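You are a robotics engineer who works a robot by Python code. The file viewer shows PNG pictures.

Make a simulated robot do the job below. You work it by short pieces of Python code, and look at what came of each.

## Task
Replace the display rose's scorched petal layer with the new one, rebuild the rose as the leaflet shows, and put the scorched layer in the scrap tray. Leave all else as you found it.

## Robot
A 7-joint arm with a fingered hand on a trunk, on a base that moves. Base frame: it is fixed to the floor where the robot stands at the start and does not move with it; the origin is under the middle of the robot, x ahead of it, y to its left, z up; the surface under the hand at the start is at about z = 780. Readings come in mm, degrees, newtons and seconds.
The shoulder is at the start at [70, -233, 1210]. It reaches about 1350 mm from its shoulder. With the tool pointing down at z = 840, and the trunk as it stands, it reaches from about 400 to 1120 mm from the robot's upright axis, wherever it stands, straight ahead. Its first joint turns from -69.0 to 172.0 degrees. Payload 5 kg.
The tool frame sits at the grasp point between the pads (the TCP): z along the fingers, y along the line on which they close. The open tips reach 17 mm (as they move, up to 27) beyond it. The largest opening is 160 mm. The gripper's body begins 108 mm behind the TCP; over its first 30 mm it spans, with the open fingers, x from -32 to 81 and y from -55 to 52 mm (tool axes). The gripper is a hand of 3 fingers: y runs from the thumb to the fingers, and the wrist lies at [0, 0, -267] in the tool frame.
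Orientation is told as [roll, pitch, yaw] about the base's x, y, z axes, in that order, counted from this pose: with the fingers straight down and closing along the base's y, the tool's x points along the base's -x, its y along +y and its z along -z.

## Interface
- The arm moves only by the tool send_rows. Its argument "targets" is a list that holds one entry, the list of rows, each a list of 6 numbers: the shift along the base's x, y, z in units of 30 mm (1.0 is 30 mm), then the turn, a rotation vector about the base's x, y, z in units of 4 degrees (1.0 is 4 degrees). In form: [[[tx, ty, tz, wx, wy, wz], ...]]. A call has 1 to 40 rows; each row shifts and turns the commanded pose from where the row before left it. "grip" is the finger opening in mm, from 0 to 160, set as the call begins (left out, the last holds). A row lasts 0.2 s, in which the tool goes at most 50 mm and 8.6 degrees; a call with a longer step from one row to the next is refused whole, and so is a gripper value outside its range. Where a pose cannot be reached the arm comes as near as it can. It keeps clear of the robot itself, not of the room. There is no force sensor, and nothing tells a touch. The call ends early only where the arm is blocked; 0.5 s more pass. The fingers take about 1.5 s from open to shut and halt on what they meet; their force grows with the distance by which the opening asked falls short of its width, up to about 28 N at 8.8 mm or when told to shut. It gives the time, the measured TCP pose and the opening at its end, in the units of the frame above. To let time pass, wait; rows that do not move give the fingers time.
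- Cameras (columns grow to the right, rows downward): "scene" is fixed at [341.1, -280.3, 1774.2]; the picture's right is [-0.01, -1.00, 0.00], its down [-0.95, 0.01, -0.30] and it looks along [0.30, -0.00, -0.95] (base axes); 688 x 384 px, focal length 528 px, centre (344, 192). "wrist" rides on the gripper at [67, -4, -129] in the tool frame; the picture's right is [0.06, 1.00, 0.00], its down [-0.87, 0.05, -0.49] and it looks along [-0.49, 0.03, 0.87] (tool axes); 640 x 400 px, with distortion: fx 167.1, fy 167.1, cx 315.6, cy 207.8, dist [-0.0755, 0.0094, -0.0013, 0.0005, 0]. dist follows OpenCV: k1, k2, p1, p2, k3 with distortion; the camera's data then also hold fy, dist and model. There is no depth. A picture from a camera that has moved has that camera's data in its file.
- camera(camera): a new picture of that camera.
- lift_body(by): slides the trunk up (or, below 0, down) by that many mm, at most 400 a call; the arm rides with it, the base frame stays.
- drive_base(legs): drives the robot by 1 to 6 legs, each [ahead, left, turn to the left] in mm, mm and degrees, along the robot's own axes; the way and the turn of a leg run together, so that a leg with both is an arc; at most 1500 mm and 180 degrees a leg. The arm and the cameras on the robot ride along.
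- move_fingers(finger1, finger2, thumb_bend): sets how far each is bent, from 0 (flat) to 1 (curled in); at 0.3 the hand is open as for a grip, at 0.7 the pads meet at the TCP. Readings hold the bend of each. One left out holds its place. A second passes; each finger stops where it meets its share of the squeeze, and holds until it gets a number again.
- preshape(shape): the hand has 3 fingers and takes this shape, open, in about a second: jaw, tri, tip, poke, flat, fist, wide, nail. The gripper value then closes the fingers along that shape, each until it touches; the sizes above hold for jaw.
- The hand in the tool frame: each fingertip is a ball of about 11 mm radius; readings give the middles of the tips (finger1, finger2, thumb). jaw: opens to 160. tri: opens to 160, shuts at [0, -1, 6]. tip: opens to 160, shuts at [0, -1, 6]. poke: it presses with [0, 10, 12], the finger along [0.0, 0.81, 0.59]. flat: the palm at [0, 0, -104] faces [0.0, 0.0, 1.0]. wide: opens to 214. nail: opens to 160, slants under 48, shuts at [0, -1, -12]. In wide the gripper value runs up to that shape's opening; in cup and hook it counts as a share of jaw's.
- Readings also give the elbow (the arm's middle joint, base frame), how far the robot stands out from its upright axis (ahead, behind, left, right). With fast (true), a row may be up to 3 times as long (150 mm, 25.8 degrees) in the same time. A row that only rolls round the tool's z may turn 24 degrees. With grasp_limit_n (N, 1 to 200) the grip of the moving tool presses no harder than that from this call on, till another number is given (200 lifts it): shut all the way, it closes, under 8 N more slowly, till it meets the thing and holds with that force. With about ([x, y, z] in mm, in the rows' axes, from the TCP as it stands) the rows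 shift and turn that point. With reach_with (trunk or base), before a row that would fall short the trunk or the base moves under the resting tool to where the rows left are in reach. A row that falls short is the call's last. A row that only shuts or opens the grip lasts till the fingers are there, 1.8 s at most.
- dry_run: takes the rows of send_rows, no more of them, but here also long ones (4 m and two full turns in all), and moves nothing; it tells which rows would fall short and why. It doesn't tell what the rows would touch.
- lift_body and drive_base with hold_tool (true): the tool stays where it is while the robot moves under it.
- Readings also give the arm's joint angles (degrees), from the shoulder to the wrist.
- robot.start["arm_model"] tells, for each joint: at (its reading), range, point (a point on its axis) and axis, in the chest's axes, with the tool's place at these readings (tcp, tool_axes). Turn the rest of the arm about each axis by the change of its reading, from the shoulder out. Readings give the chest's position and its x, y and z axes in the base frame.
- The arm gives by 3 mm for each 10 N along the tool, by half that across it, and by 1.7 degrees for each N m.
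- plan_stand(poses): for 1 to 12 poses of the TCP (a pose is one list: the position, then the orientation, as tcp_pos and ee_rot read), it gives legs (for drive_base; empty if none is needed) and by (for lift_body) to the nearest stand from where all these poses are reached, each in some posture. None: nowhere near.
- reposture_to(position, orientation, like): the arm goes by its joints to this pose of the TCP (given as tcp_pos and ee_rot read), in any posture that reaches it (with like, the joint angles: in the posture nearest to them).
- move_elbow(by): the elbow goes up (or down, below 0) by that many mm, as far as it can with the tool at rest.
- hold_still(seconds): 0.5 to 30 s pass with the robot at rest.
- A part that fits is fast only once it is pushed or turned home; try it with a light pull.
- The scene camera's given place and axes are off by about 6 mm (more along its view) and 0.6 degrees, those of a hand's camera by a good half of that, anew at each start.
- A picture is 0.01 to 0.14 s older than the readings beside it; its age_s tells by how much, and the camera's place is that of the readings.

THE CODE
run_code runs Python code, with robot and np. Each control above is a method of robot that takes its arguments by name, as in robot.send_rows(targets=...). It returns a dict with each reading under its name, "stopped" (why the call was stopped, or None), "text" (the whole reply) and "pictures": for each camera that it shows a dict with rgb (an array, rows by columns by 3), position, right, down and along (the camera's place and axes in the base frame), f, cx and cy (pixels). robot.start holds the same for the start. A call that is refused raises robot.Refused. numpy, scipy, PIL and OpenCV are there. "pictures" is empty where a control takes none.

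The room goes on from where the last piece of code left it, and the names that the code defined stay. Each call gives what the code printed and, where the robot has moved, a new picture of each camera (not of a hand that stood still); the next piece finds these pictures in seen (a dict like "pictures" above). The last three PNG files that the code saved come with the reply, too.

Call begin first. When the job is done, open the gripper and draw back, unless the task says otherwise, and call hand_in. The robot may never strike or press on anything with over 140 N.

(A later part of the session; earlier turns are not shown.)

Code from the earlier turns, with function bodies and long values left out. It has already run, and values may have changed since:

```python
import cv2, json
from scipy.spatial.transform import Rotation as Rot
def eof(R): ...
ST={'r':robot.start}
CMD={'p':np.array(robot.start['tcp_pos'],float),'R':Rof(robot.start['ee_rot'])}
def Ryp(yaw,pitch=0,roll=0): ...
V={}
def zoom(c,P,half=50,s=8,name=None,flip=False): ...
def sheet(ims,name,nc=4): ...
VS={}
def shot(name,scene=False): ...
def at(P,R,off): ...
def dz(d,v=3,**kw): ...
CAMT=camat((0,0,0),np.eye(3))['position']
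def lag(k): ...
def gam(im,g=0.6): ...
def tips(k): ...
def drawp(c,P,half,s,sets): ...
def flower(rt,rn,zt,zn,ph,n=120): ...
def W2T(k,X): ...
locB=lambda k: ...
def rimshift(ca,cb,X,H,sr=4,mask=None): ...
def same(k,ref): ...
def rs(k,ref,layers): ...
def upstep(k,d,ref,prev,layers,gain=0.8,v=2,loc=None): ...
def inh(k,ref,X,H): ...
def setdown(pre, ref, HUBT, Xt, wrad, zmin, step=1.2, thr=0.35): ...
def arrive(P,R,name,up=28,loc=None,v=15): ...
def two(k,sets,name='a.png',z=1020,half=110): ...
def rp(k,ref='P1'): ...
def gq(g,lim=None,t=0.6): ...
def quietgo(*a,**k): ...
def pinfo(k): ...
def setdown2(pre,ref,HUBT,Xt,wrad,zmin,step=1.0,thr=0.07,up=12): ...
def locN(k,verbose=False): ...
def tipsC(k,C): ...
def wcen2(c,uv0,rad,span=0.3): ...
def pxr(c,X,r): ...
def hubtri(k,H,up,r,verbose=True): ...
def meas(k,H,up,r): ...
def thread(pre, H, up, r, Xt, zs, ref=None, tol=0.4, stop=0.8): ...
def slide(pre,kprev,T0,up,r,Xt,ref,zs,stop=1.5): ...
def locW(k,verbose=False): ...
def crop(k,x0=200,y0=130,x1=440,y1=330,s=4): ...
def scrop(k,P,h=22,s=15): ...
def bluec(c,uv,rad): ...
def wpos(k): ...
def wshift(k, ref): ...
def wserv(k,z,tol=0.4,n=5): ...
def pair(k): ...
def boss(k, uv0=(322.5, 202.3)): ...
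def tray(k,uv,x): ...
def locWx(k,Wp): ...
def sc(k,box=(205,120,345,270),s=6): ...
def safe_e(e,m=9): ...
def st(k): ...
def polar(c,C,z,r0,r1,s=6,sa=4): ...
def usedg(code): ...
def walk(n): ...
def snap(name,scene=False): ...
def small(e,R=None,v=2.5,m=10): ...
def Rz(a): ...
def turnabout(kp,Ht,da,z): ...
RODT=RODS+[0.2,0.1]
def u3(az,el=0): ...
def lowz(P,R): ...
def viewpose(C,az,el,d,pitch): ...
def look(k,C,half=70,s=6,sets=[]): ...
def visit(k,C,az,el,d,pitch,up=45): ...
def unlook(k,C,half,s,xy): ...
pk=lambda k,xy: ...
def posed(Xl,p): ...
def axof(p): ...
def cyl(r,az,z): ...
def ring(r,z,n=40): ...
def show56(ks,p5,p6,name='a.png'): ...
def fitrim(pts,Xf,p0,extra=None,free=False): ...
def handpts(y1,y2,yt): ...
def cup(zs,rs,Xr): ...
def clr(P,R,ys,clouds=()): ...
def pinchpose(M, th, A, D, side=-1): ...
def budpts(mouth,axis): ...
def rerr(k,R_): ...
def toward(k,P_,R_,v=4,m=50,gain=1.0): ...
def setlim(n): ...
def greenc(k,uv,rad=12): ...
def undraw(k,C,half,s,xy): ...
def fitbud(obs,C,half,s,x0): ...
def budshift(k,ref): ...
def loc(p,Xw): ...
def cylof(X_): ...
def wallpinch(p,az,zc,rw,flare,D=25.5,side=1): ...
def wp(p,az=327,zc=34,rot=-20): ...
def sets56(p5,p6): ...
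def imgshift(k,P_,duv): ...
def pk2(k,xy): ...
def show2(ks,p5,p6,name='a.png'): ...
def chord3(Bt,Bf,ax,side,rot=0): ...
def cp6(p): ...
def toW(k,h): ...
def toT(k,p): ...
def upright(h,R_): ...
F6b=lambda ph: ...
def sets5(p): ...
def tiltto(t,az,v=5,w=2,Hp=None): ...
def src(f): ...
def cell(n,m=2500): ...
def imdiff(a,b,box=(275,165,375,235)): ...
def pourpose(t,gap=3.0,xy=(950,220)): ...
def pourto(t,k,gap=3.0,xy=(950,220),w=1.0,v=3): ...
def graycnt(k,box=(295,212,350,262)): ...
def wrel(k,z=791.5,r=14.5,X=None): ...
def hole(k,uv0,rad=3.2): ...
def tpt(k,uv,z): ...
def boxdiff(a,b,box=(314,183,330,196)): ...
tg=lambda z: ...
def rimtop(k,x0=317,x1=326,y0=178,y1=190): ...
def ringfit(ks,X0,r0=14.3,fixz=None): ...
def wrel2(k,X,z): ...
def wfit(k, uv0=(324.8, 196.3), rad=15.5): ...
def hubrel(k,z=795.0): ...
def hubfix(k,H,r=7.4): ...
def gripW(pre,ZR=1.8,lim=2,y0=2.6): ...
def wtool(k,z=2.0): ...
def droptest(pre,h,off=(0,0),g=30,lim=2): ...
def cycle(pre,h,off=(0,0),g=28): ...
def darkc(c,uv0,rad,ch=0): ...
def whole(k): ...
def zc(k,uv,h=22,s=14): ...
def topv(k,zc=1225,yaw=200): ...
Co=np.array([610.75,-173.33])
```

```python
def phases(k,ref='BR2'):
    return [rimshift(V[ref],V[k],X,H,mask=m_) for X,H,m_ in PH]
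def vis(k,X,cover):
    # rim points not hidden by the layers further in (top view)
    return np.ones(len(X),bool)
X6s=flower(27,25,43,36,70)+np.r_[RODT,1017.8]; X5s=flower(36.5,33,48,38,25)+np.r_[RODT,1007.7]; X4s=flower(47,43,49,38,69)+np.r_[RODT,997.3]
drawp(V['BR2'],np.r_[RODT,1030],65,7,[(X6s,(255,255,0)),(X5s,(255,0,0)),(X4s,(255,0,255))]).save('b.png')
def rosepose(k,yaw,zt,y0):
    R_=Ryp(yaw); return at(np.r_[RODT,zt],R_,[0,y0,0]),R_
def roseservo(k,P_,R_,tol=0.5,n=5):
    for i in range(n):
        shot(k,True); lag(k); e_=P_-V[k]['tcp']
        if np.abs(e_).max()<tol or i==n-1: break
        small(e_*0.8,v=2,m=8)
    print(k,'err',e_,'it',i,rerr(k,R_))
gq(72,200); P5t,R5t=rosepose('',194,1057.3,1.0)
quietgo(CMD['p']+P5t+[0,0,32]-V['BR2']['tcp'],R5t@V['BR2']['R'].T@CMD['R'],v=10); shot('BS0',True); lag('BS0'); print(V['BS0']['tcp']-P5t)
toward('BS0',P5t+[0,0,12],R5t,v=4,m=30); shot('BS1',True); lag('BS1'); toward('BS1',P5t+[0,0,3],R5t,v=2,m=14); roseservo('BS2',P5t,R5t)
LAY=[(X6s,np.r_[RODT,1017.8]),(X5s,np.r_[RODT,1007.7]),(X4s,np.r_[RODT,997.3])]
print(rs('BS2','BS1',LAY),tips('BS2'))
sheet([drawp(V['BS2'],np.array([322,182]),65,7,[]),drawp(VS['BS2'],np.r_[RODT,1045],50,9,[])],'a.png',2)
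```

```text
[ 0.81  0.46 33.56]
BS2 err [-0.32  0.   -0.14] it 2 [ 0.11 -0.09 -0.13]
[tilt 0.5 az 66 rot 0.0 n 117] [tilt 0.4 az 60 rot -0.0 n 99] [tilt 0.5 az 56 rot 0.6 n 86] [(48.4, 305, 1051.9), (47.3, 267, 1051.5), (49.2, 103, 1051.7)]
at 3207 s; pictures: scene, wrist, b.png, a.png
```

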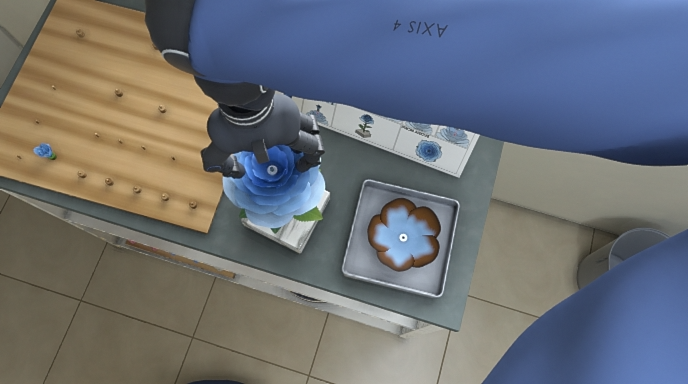

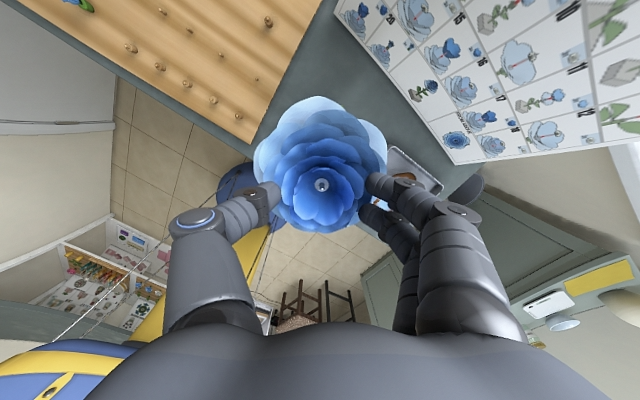

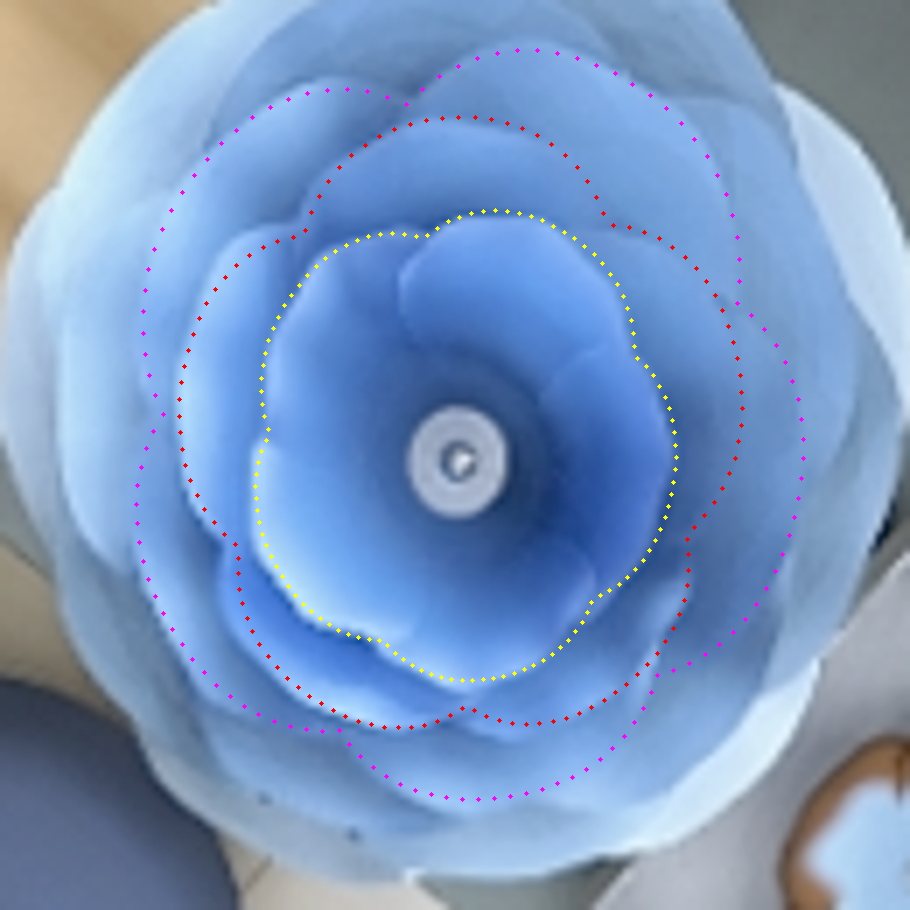

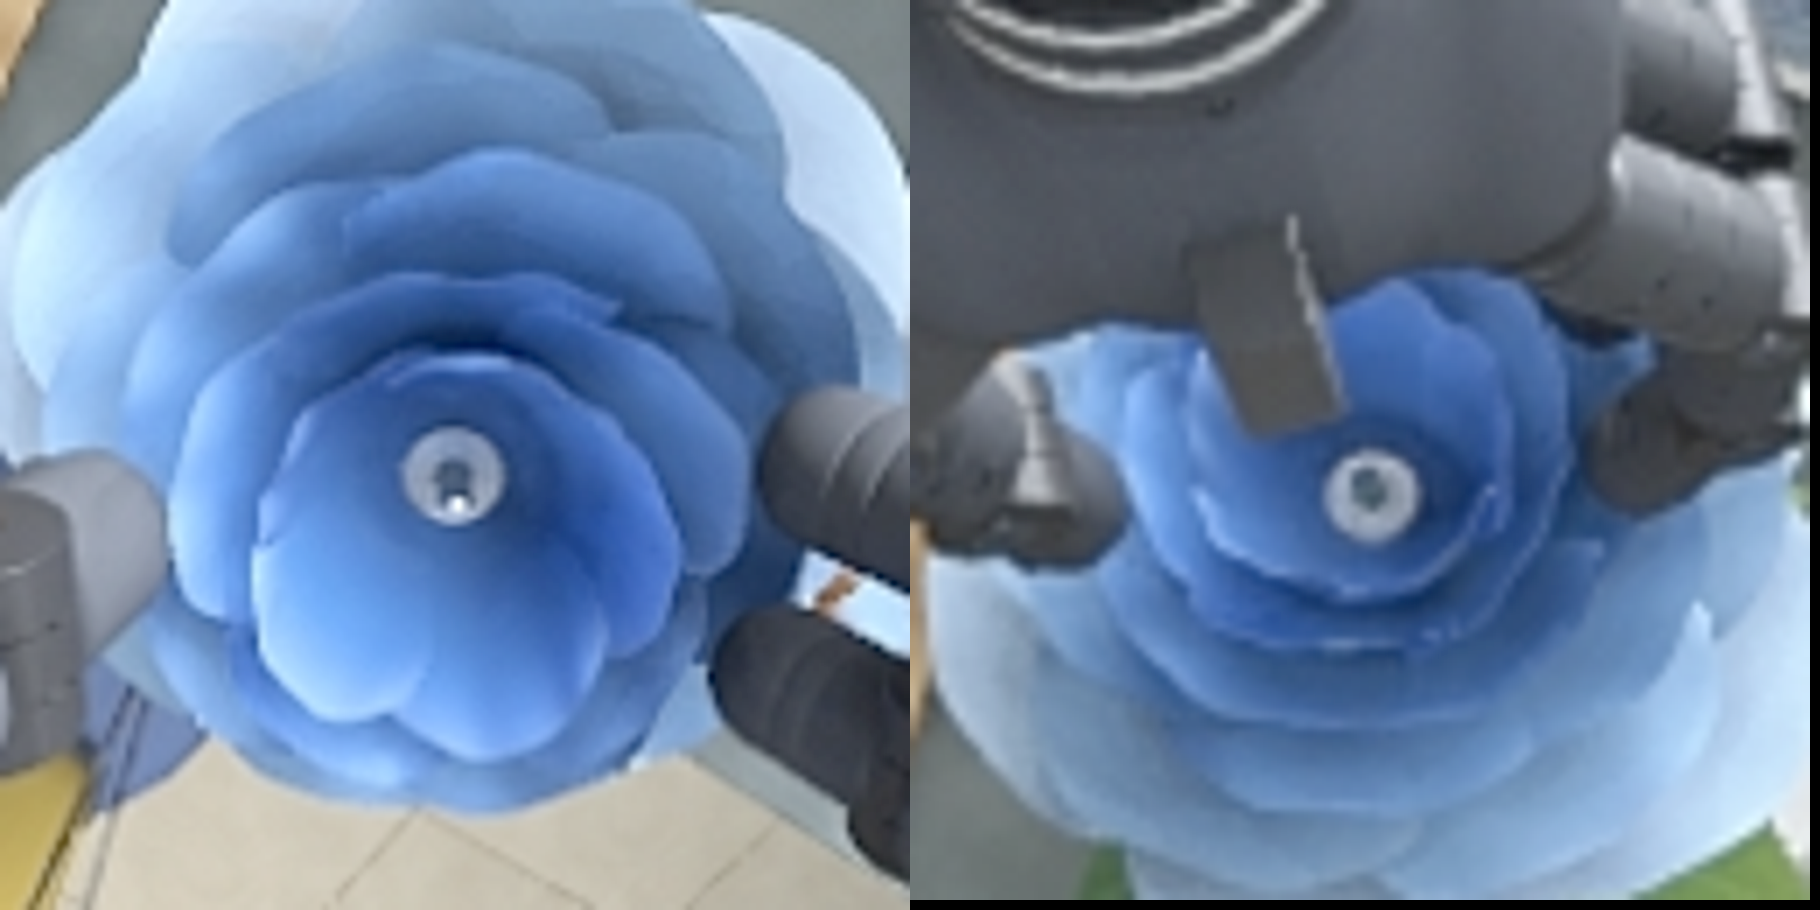

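```python
ims=[]
for g_ in (66,62,58,53):
    gq(g_,1.5,0.8); k_='BT%d'%g_; shot(k_,True); same(k_,'BS2'); print(g_,ST['r']['opening'],ST['r']['fingertips'],rs(k_,'BS2',LAY)); ims.append(gam(crop(k_,262,125,382,240,5),0.8))
    if ST['r']['opening']>g_+2.5: break
sheet(ims,'a.png',2)
```

```text
66 66.7 [[15.3, 43.4, 6.5], [-14.6, 44.1, 6.5], [-0.5, -45.4, 4.6]] [tilt 1.9 az 292 rot -0.3 n 116] [tilt 1.9 az 292 rot -0.4 n 109] [tilt 0.6 az 281 rot -0.5 n 106]
62 62.7 [[14.9, 43.4, 5.9], [-15.1, 42.6, 6.5], [0.0, -42.7, 5.2]] [tilt 2.5 az 293 rot 0.3 n 110] [tilt 2.4 az 291 rot -0.0 n 89] [tilt 1.6 az 88 rot 1.1 n 88]
58 62.7 [[14.9, 43.4, 5.9], [-15.1, 42.6, 6.5], [0.0, -42.7, 5.2]] [tilt 2.5 az 293 rot 0.2 n 111] [tilt 2.4 az 291 rot 0.1 n 88] [tilt 1.5 az 89 rot 0.6 n 90]
at 3213 s; pictures: scene, wrist, a.png
```

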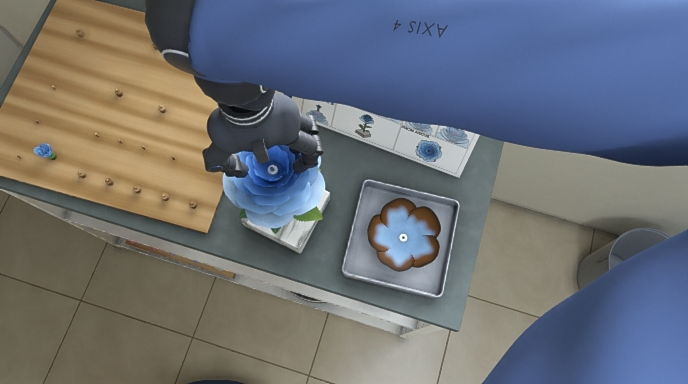

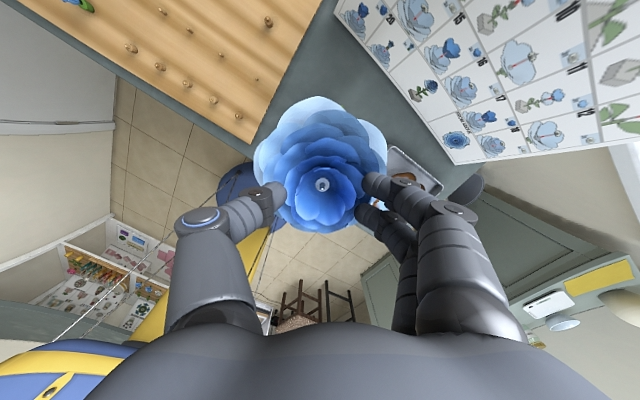

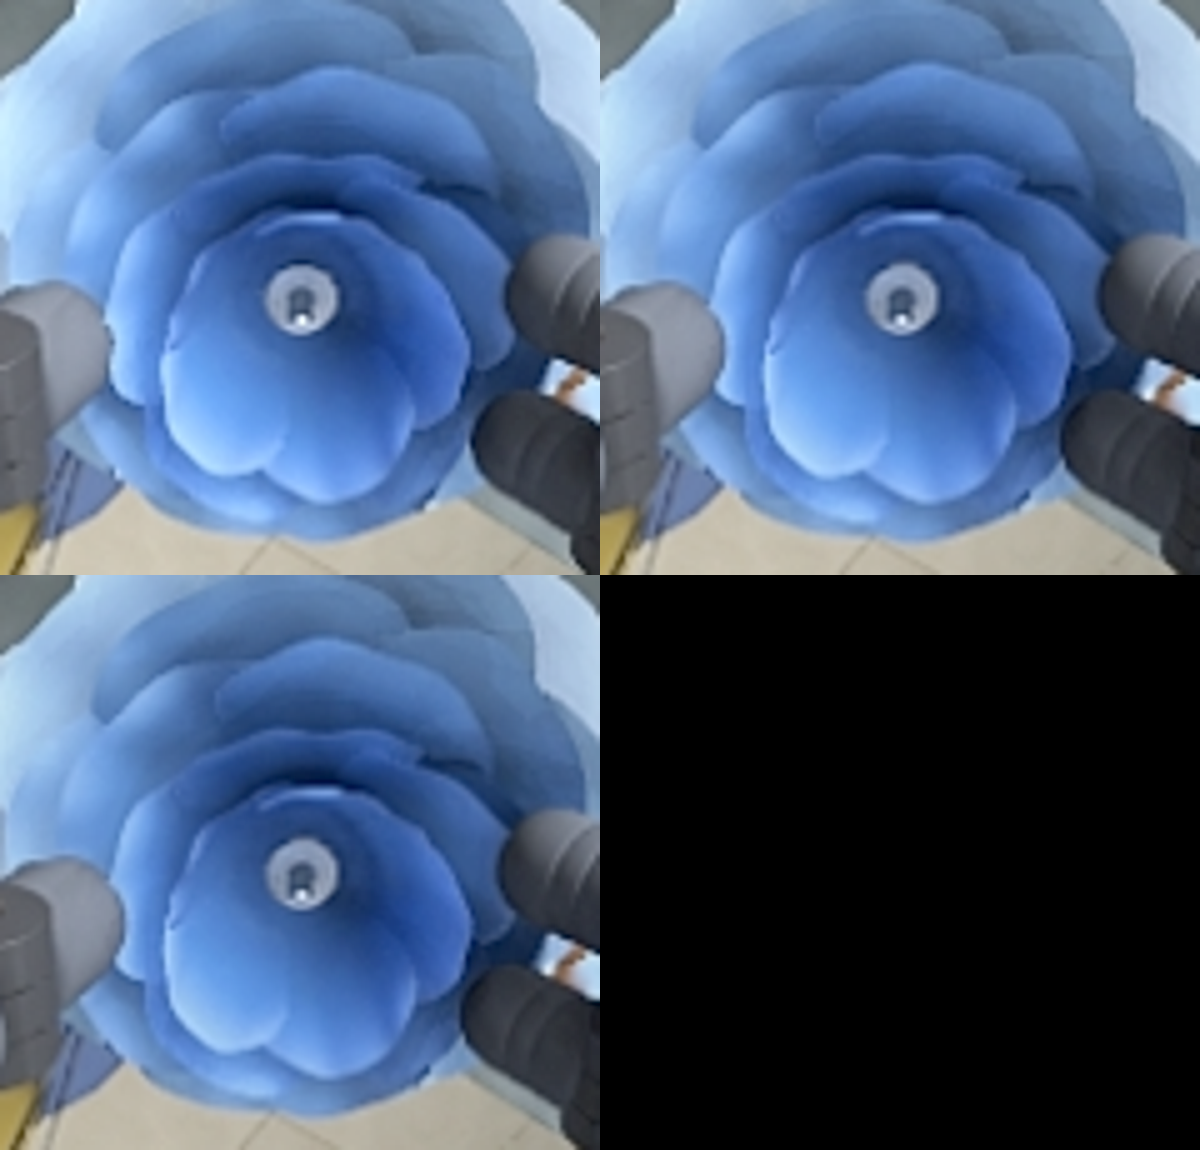

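```python
def rodturn(k,da,dzz=0.0,w=0.8):
    Rz_=Rot.from_euler('z',da,degrees=True).as_matrix(); t_=V[k]['tcp']; c_=np.r_[RODT,t_[2]]; e_=Rz_@(t_-c_)+c_-t_+[0,0,dzz]; assert np.abs(e_).max()<4
    quietgo(CMD['p']+e_,Rz_@CMD['R'],v=1,w=w)
small([0,0,1.2],v=1); shot('BU0',True); lag('BU0'); print(V['BU0']['tcp']-V['BS2']['tcp'],ST['r']['opening'],rs('BU0','BS2',LAY))
kp='BU0'
for i in range(2):
    rodturn(kp,4.0); kp='BU%d'%(i+1); shot(kp,True); lag(kp); print(V[kp]['tcp']-V['BS2']['tcp'],eof(V[kp]['R'])[2]%360,ST['r']['opening'],rs(kp,'BS2',LAY))
sheet([gam(crop(k_,262,125,382,240,5),0.8) for k_ in ('BU0','BU1','BU2')],'a.png',3)
```

```text
[-1.06 -0.37  1.09] 62.8 [tilt 2.5 az 266 rot 0.2 n 110] [tilt 2.4 az 257 rot -0.3 n 81] [tilt 1.9 az 97 rot -0.2 n 83]
[-1.27 -0.72  1.61] 198.2253173162178 62.8 [tilt 2.4 az 267 rot 5.1 n 103] [tilt 2.6 az 256 rot 1.5 n 83] [tilt 2.0 az 101 rot 0.6 n 76]
[-0.03 -0.1   1.45] 202.20247044487525 62.8 [tilt 2.5 az 308 rot 7.3 n 97] [tilt 1.8 az 282 rot -1.0 n 71] [tilt 2.6 az 87 rot 0.6 n 71]
at 3218 s; pictures: scene, wrist, a.png
```

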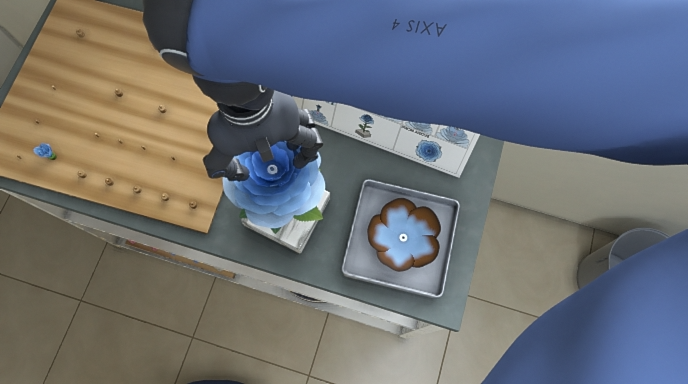

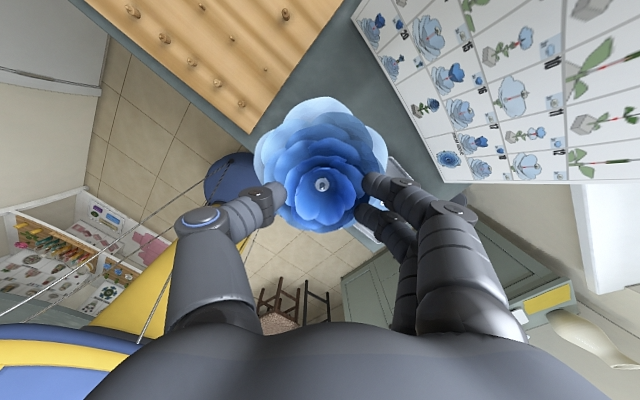

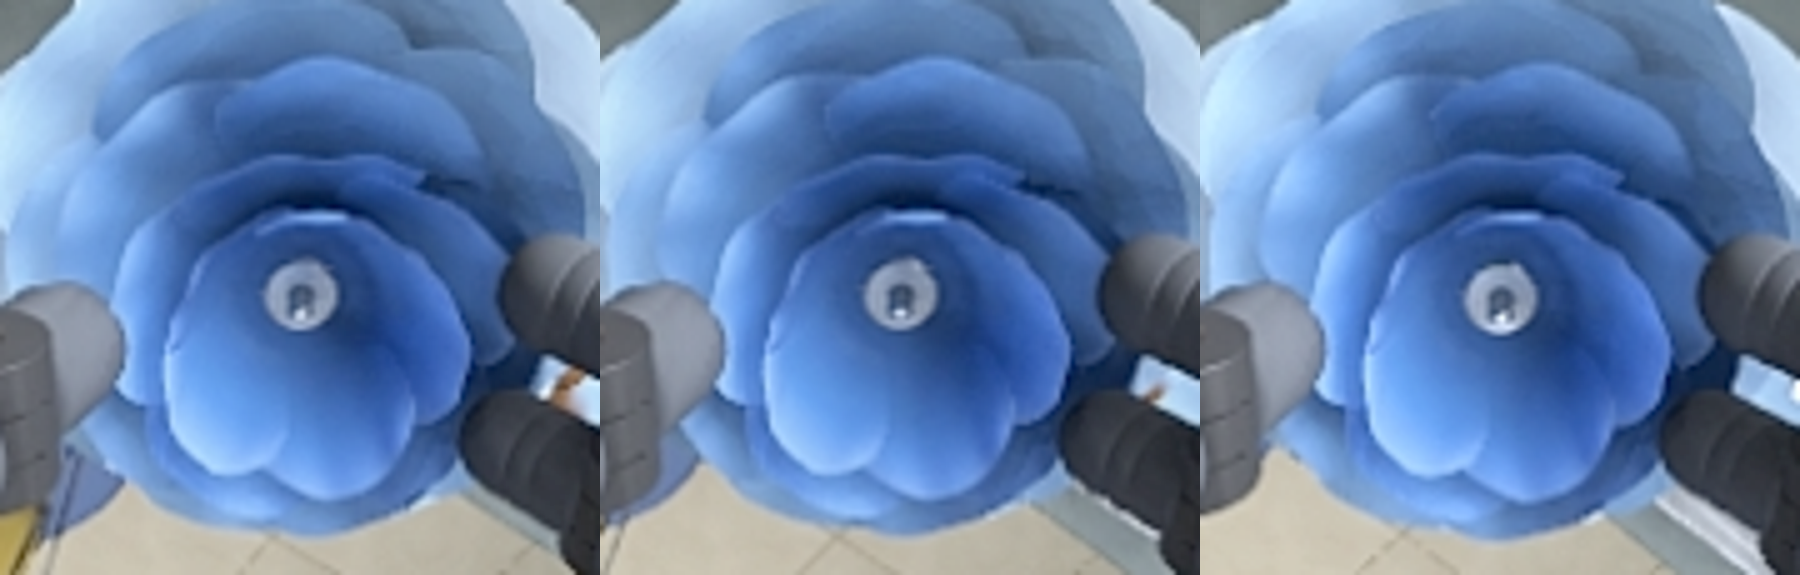

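```python
gq(66,1.5,0.8); gq(70,3,0.8); shot('BV0',True); lag('BV0'); print(ST['r']['opening'])
small([0,0,8],v=1.5); gq(90,200); dz(20,v=8,quiet=True); gq(130,200); topv('BV1',1228)
print(rs('BV1','BR2',[(X4s,np.r_[RODT,997.3])]))
def rotscan(k,ref,z,r0,r1):
    A=np.array(polar(V[ref],RODT,z,r0,r1,s=4,sa=4)).astype(np.float32)[8*4:]; B=np.array(polar(V[k],RODT,z,r0,r1,s=4,sa=4)).astype(np.float32)[8*4:]
    f=lambda I: (lambda g: g-cv2.GaussianBlur(g,(0,0),14))(np.log(I[...,0]+15)); A=f(A); B=f(B); sc_=[(np.roll(A,s_,1)*B).sum() for s_ in range(-80,81)]; return (int(np.argmax(sc_))-80)/4
print([rotscan('BV1','BR2',*a_) for a_ in ((1056,17,36),(1050,29,44),(1042,39,56))])
sheet([polar(V['BV1'],RODT,1056,15,50,s=7),polar(V['BR2'],RODT,1056,15,50,s=7),polar(V['BV1'],RODT,1025,35,85,s=6)],'a.png',1)
```

```text
69.0
  ERR [ 4.3  -4.98 -2.27]
[ 615.31 -174.78 1226.92]
[tilt 0.7 az 352 rot 1.2 n 81]
[7.5, 7.0, 3.0]
at 3230 s; pictures: scene, wrist, a.png
```

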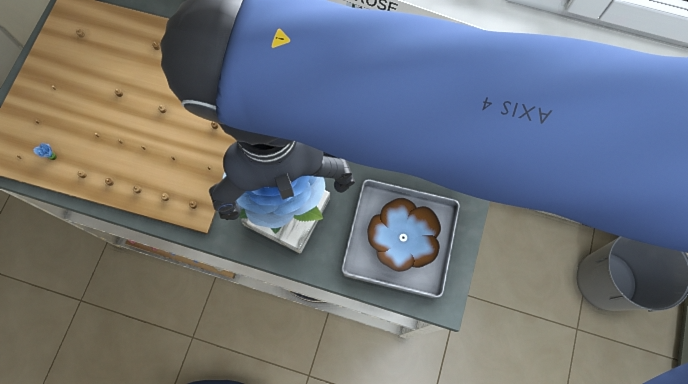

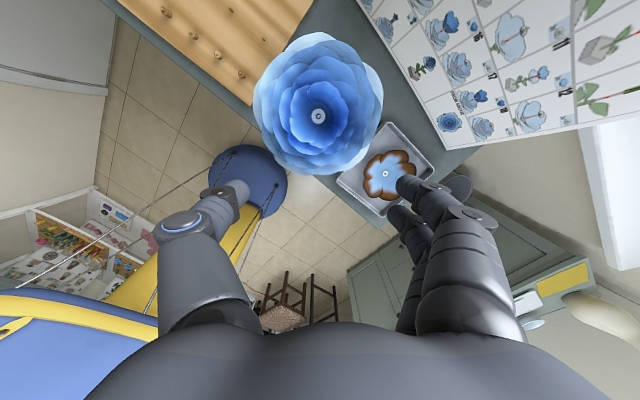

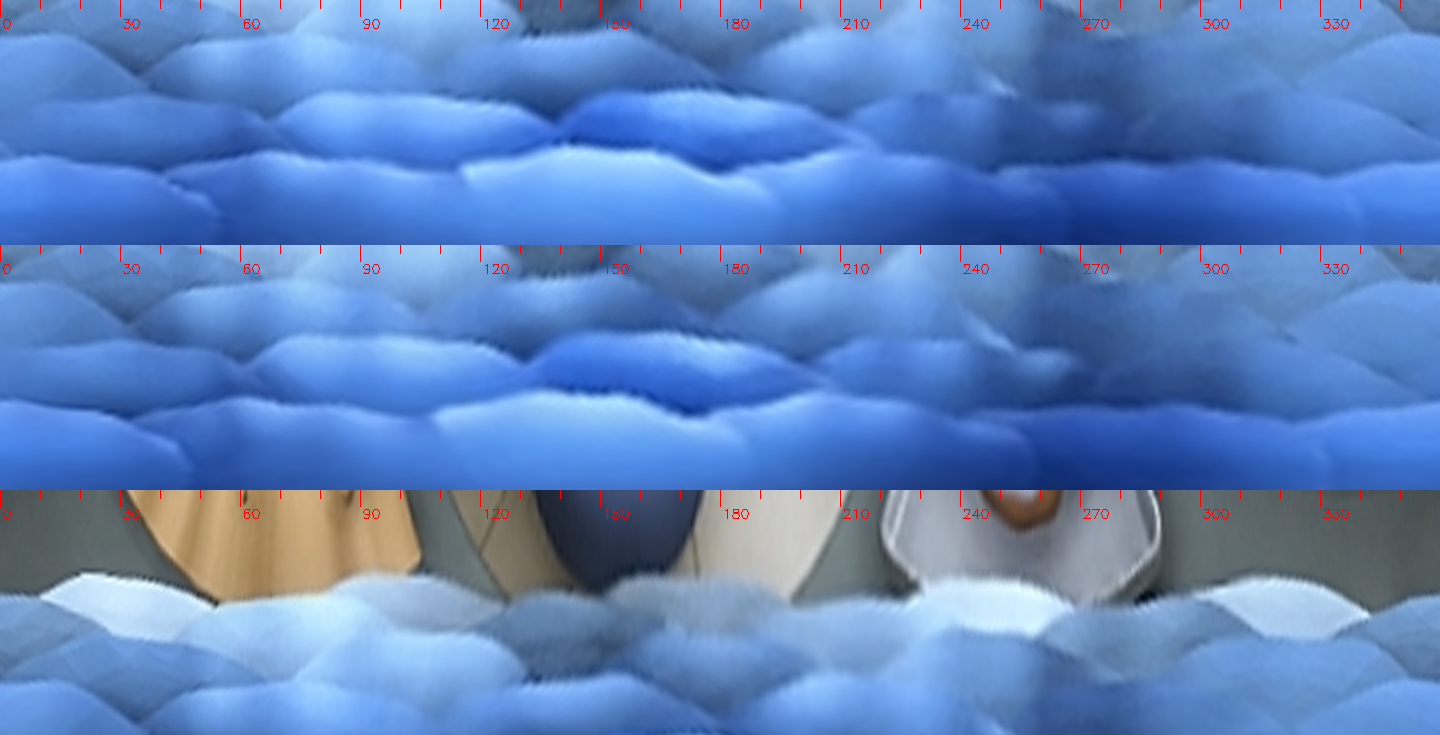

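```python
X6s=flower(27,25,43,36,77.3)+np.r_[RODT,1017.8]; X5s=flower(36.5,33,48,38,32.5)+np.r_[RODT,1007.7]; X4s=flower(47,43,49,38,71.5)+np.r_[RODT,997.3]
LAY=[(X6s,np.r_[RODT,1017.8]),(X5s,np.r_[RODT,1007.7]),(X4s,np.r_[RODT,997.3])]
gq(56,200); P6t,R6t=rosepose('',232,1066.6,1.3)
quietgo(CMD['p']+P6t+[0,0,28]-V['BV1']['tcp'],R6t@V['BV1']['R'].T@CMD['R'],v=8,w=4); shot('BW0',True); lag('BW0'); print(V['BW0']['tcp']-P6t,ST['r']['joint angles'])
toward('BW0',P6t+[0,0,12],R6t,v=4,m=30); shot('BW1',True); lag('BW1'); toward('BW1',P6t+[0,0,3],R6t,v=2,m=14); roseservo('BW2',P6t,R6t)
print(rs('BW2','BW1',LAY),tips('BW2')); ims=[gam(crop('BW2',267,130,377,235,5),0.8)]
for g_ in (50,47,44,41,38):
    gq(g_,1.5,0.8); k_='BX%d'%g_; shot(k_,True); same(k_,'BW2'); print(g_,ST['r']['opening'],ST['r']['fingertips'],rs(k_,'BW2',LAY)); ims.append(gam(crop(k_,267,130,377,235,5),0.8))
    if ST['r']['opening']>g_+2.0: break
sheet(ims,'a.png',3)
```

```text
[-0.74 -0.79 28.84] [123.5, 47.4, -126.4, 126.7, -68.8, 11.1, -158.1]
BW2 err [ 0.04  0.12 -0.01] it 1 [-0.12  0.01 -0.15]
[tilt 0.4 az 82 rot 0.0 n 99] [tilt 0.3 az 68 rot -0.7 n 94] [tilt 0.4 az 55 rot 0.1 n 68] [(40.5, 344, 1059.5), (39.9, 300, 1059.3), (40.7, 142, 1061.6)]
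50 49.9 [[15.9, 35.5, 6.2], [-14.9, 36.1, 6.9], [-0.8, -36.3, 6.2]] [tilt 0.0 az 347 rot -0.0 n 106] [tilt 0.0 az 8 rot 0.0 n 94] [tilt 0.0 az 348 rot 0.0 n 98]
47 47.3 [[15.5, 34.1, 5.7], [-14.9, 34.1, 6.1], [-0.8, -36.3, 6.2]] [tilt 0.2 az 134 rot 0.9 n 103] [tilt 1.3 az 132 rot 0.6 n 80] [tilt 0.6 az 122 rot 0.4 n 85]
44 44.0 [[14.7, 32.6, 6.5], [-15.1, 32.4, 7.3], [-0.2, -33.5, 5.5]] [tilt 0.4 az 327 rot 0.7 n 94] [tilt 2.5 az 143 rot 1.1 n 74] [tilt 1.4 az 139 rot 1.0 n 76]
41 43.0 [[14.9, 32.9, 6.4], [-15.4, 32.7, 5.5], [-0.2, -33.5, 5.5]] [tilt 0.2 az 341 rot 0.5 n 94] [tilt 3.1 az 143 rot 1.7 n 74] [tilt 1.3 az 131 rot 0.0 n 79]
38 43.0 [[14.9, 32.9, 6.4], [-15.4, 32.7, 5.5], [-0.2, -33.5, 5.5]] [tilt 0.2 az 338 rot 0.7 n 93] [tilt 3.0 az 141 rot 1.6 n 74] [tilt 1.4 az 133 rot 0.6 n 75]
at 3252 s; pictures: scene, wrist, a.png
```

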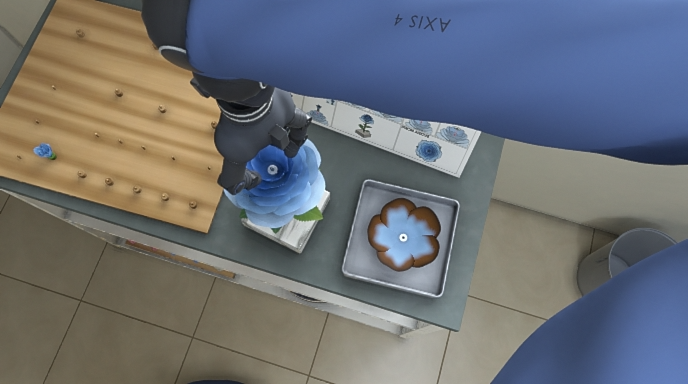

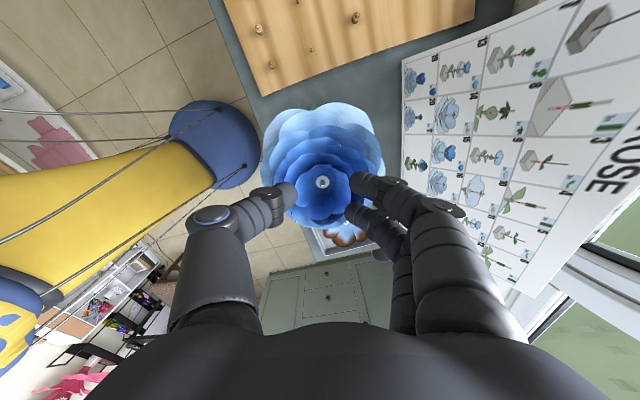

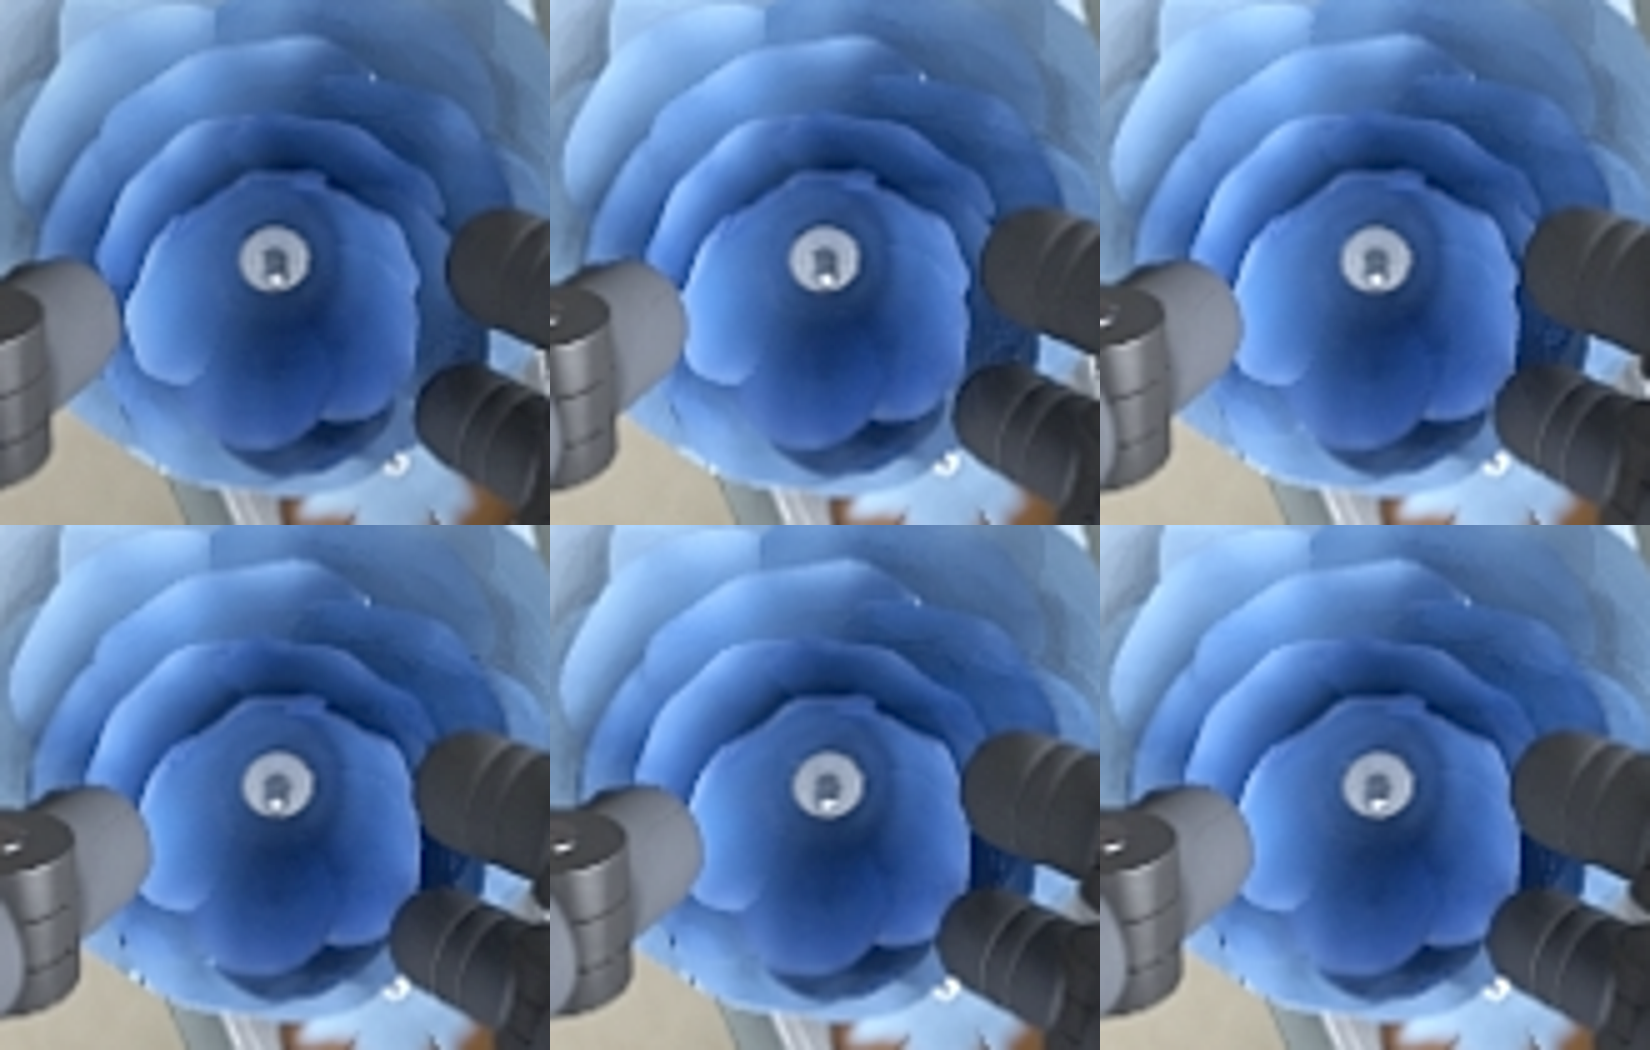

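```python
small([0,0,2.5],v=1); shot('BY0',True); lag('BY0'); print(V['BY0']['tcp']-V['BW2']['tcp'],ST['r']['opening'],rs('BY0','BW2',LAY)); hubtri('BY0',W2T('BY0',np.r_[RODT,1020])[0],7.4,7.5)
kp='BY0'
if ST['r']['opening']>40.5:
    for i in range(2):
        rodturn(kp,-4.0); kp='BY%d'%(i+1); shot(kp,True); lag(kp); print(V[kp]['tcp']-V['BW2']['tcp'],eof(V[kp]['R'])[2]%360,ST['r']['opening'],rs(kp,'BW2',LAY[1:]))
sheet([gam(crop(k_,267,130,377,235,5),0.8) for k_ in ('BX38','BY0',kp)],'a.png',3)
```

```text
[ 0.22 -0.16  2.13] 40.3 [tilt 3.9 az 136 rot 4.8 n 80] [tilt 3.4 az 148 rot 0.1 n 47] [tilt 0.2 az 128 rot -0.5 n 62]
BY0 tri [ 614.55 -175.83 1027.02] [0.1, 0.1] tool [ 0.18  0.81 49.12] px [321.38 180.83] [13.19 48.  ] [ 9.97 48.  ]
at 3253 s; pictures: scene, wrist, a.png
```

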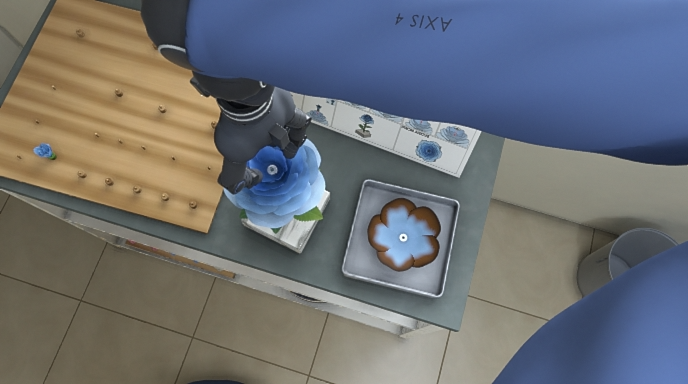

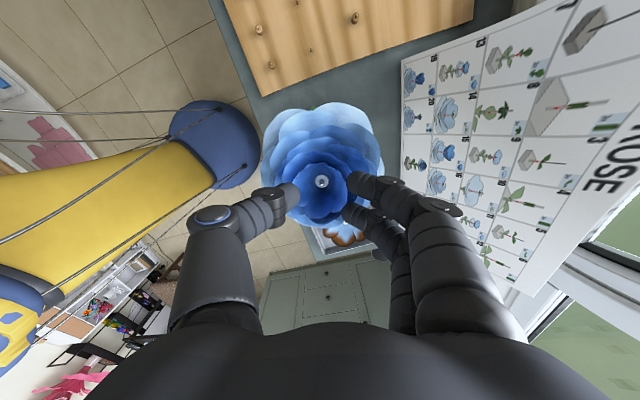

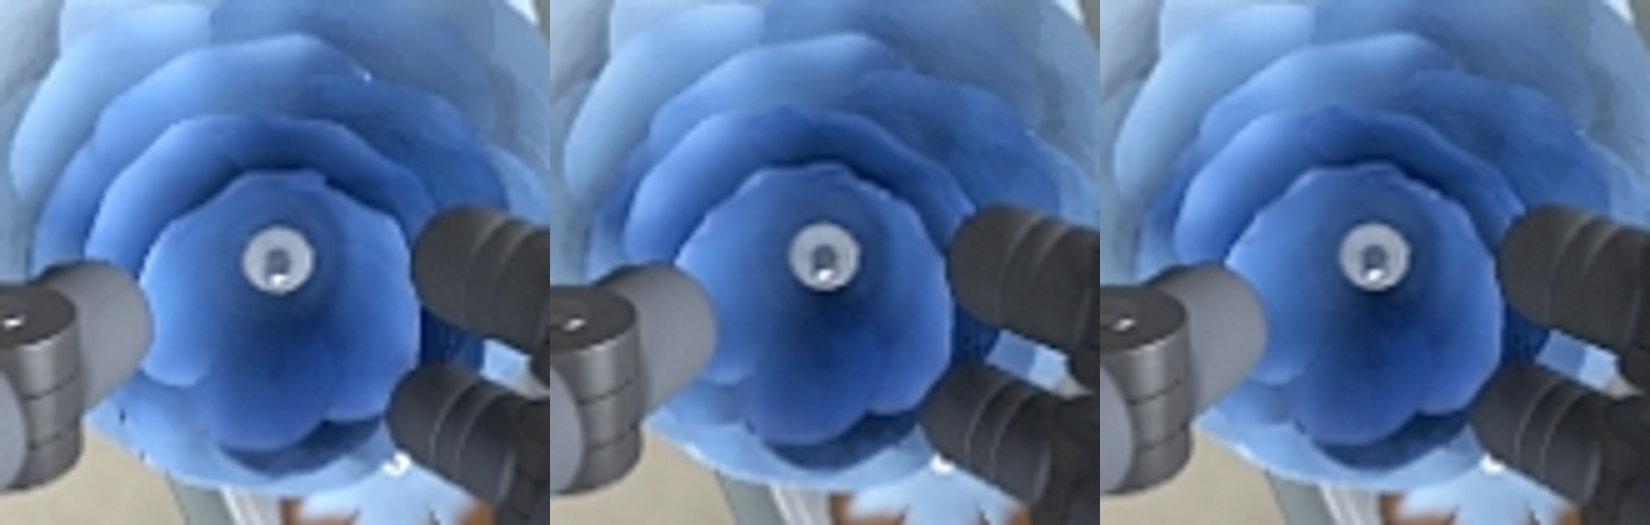

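```python
gq(44,1.5,0.8); gq(50,3,0.8); gq(58,200,0.6); small([0,0,8],v=1.5); dz(15,v=8,quiet=True); gq(130,200); topv('BZ1',1228)
print([rotscan('BZ1','BV1',*a_) for a_ in ((1056,17,36),(1050,29,44),(1042,39,56))])
sheet([polar(V['BZ1'],RODT,1056,15,50,s=7),polar(V['BV1'],RODT,1056,15,50,s=7),polar(V['BZ1'],RODT,1025,35,85,s=6)],'a.png',1)
drawp(V['BZ1'],np.r_[RODT,1030],65,7,[]).save('b.png')
```

```text
ERR [ 3.52 -4.61 -2.69]
[ 614.85 -173.05 1227.25]
[7.5, 2.75, 1.25]
at 3264 s; pictures: scene, wrist, a.png, b.png
```

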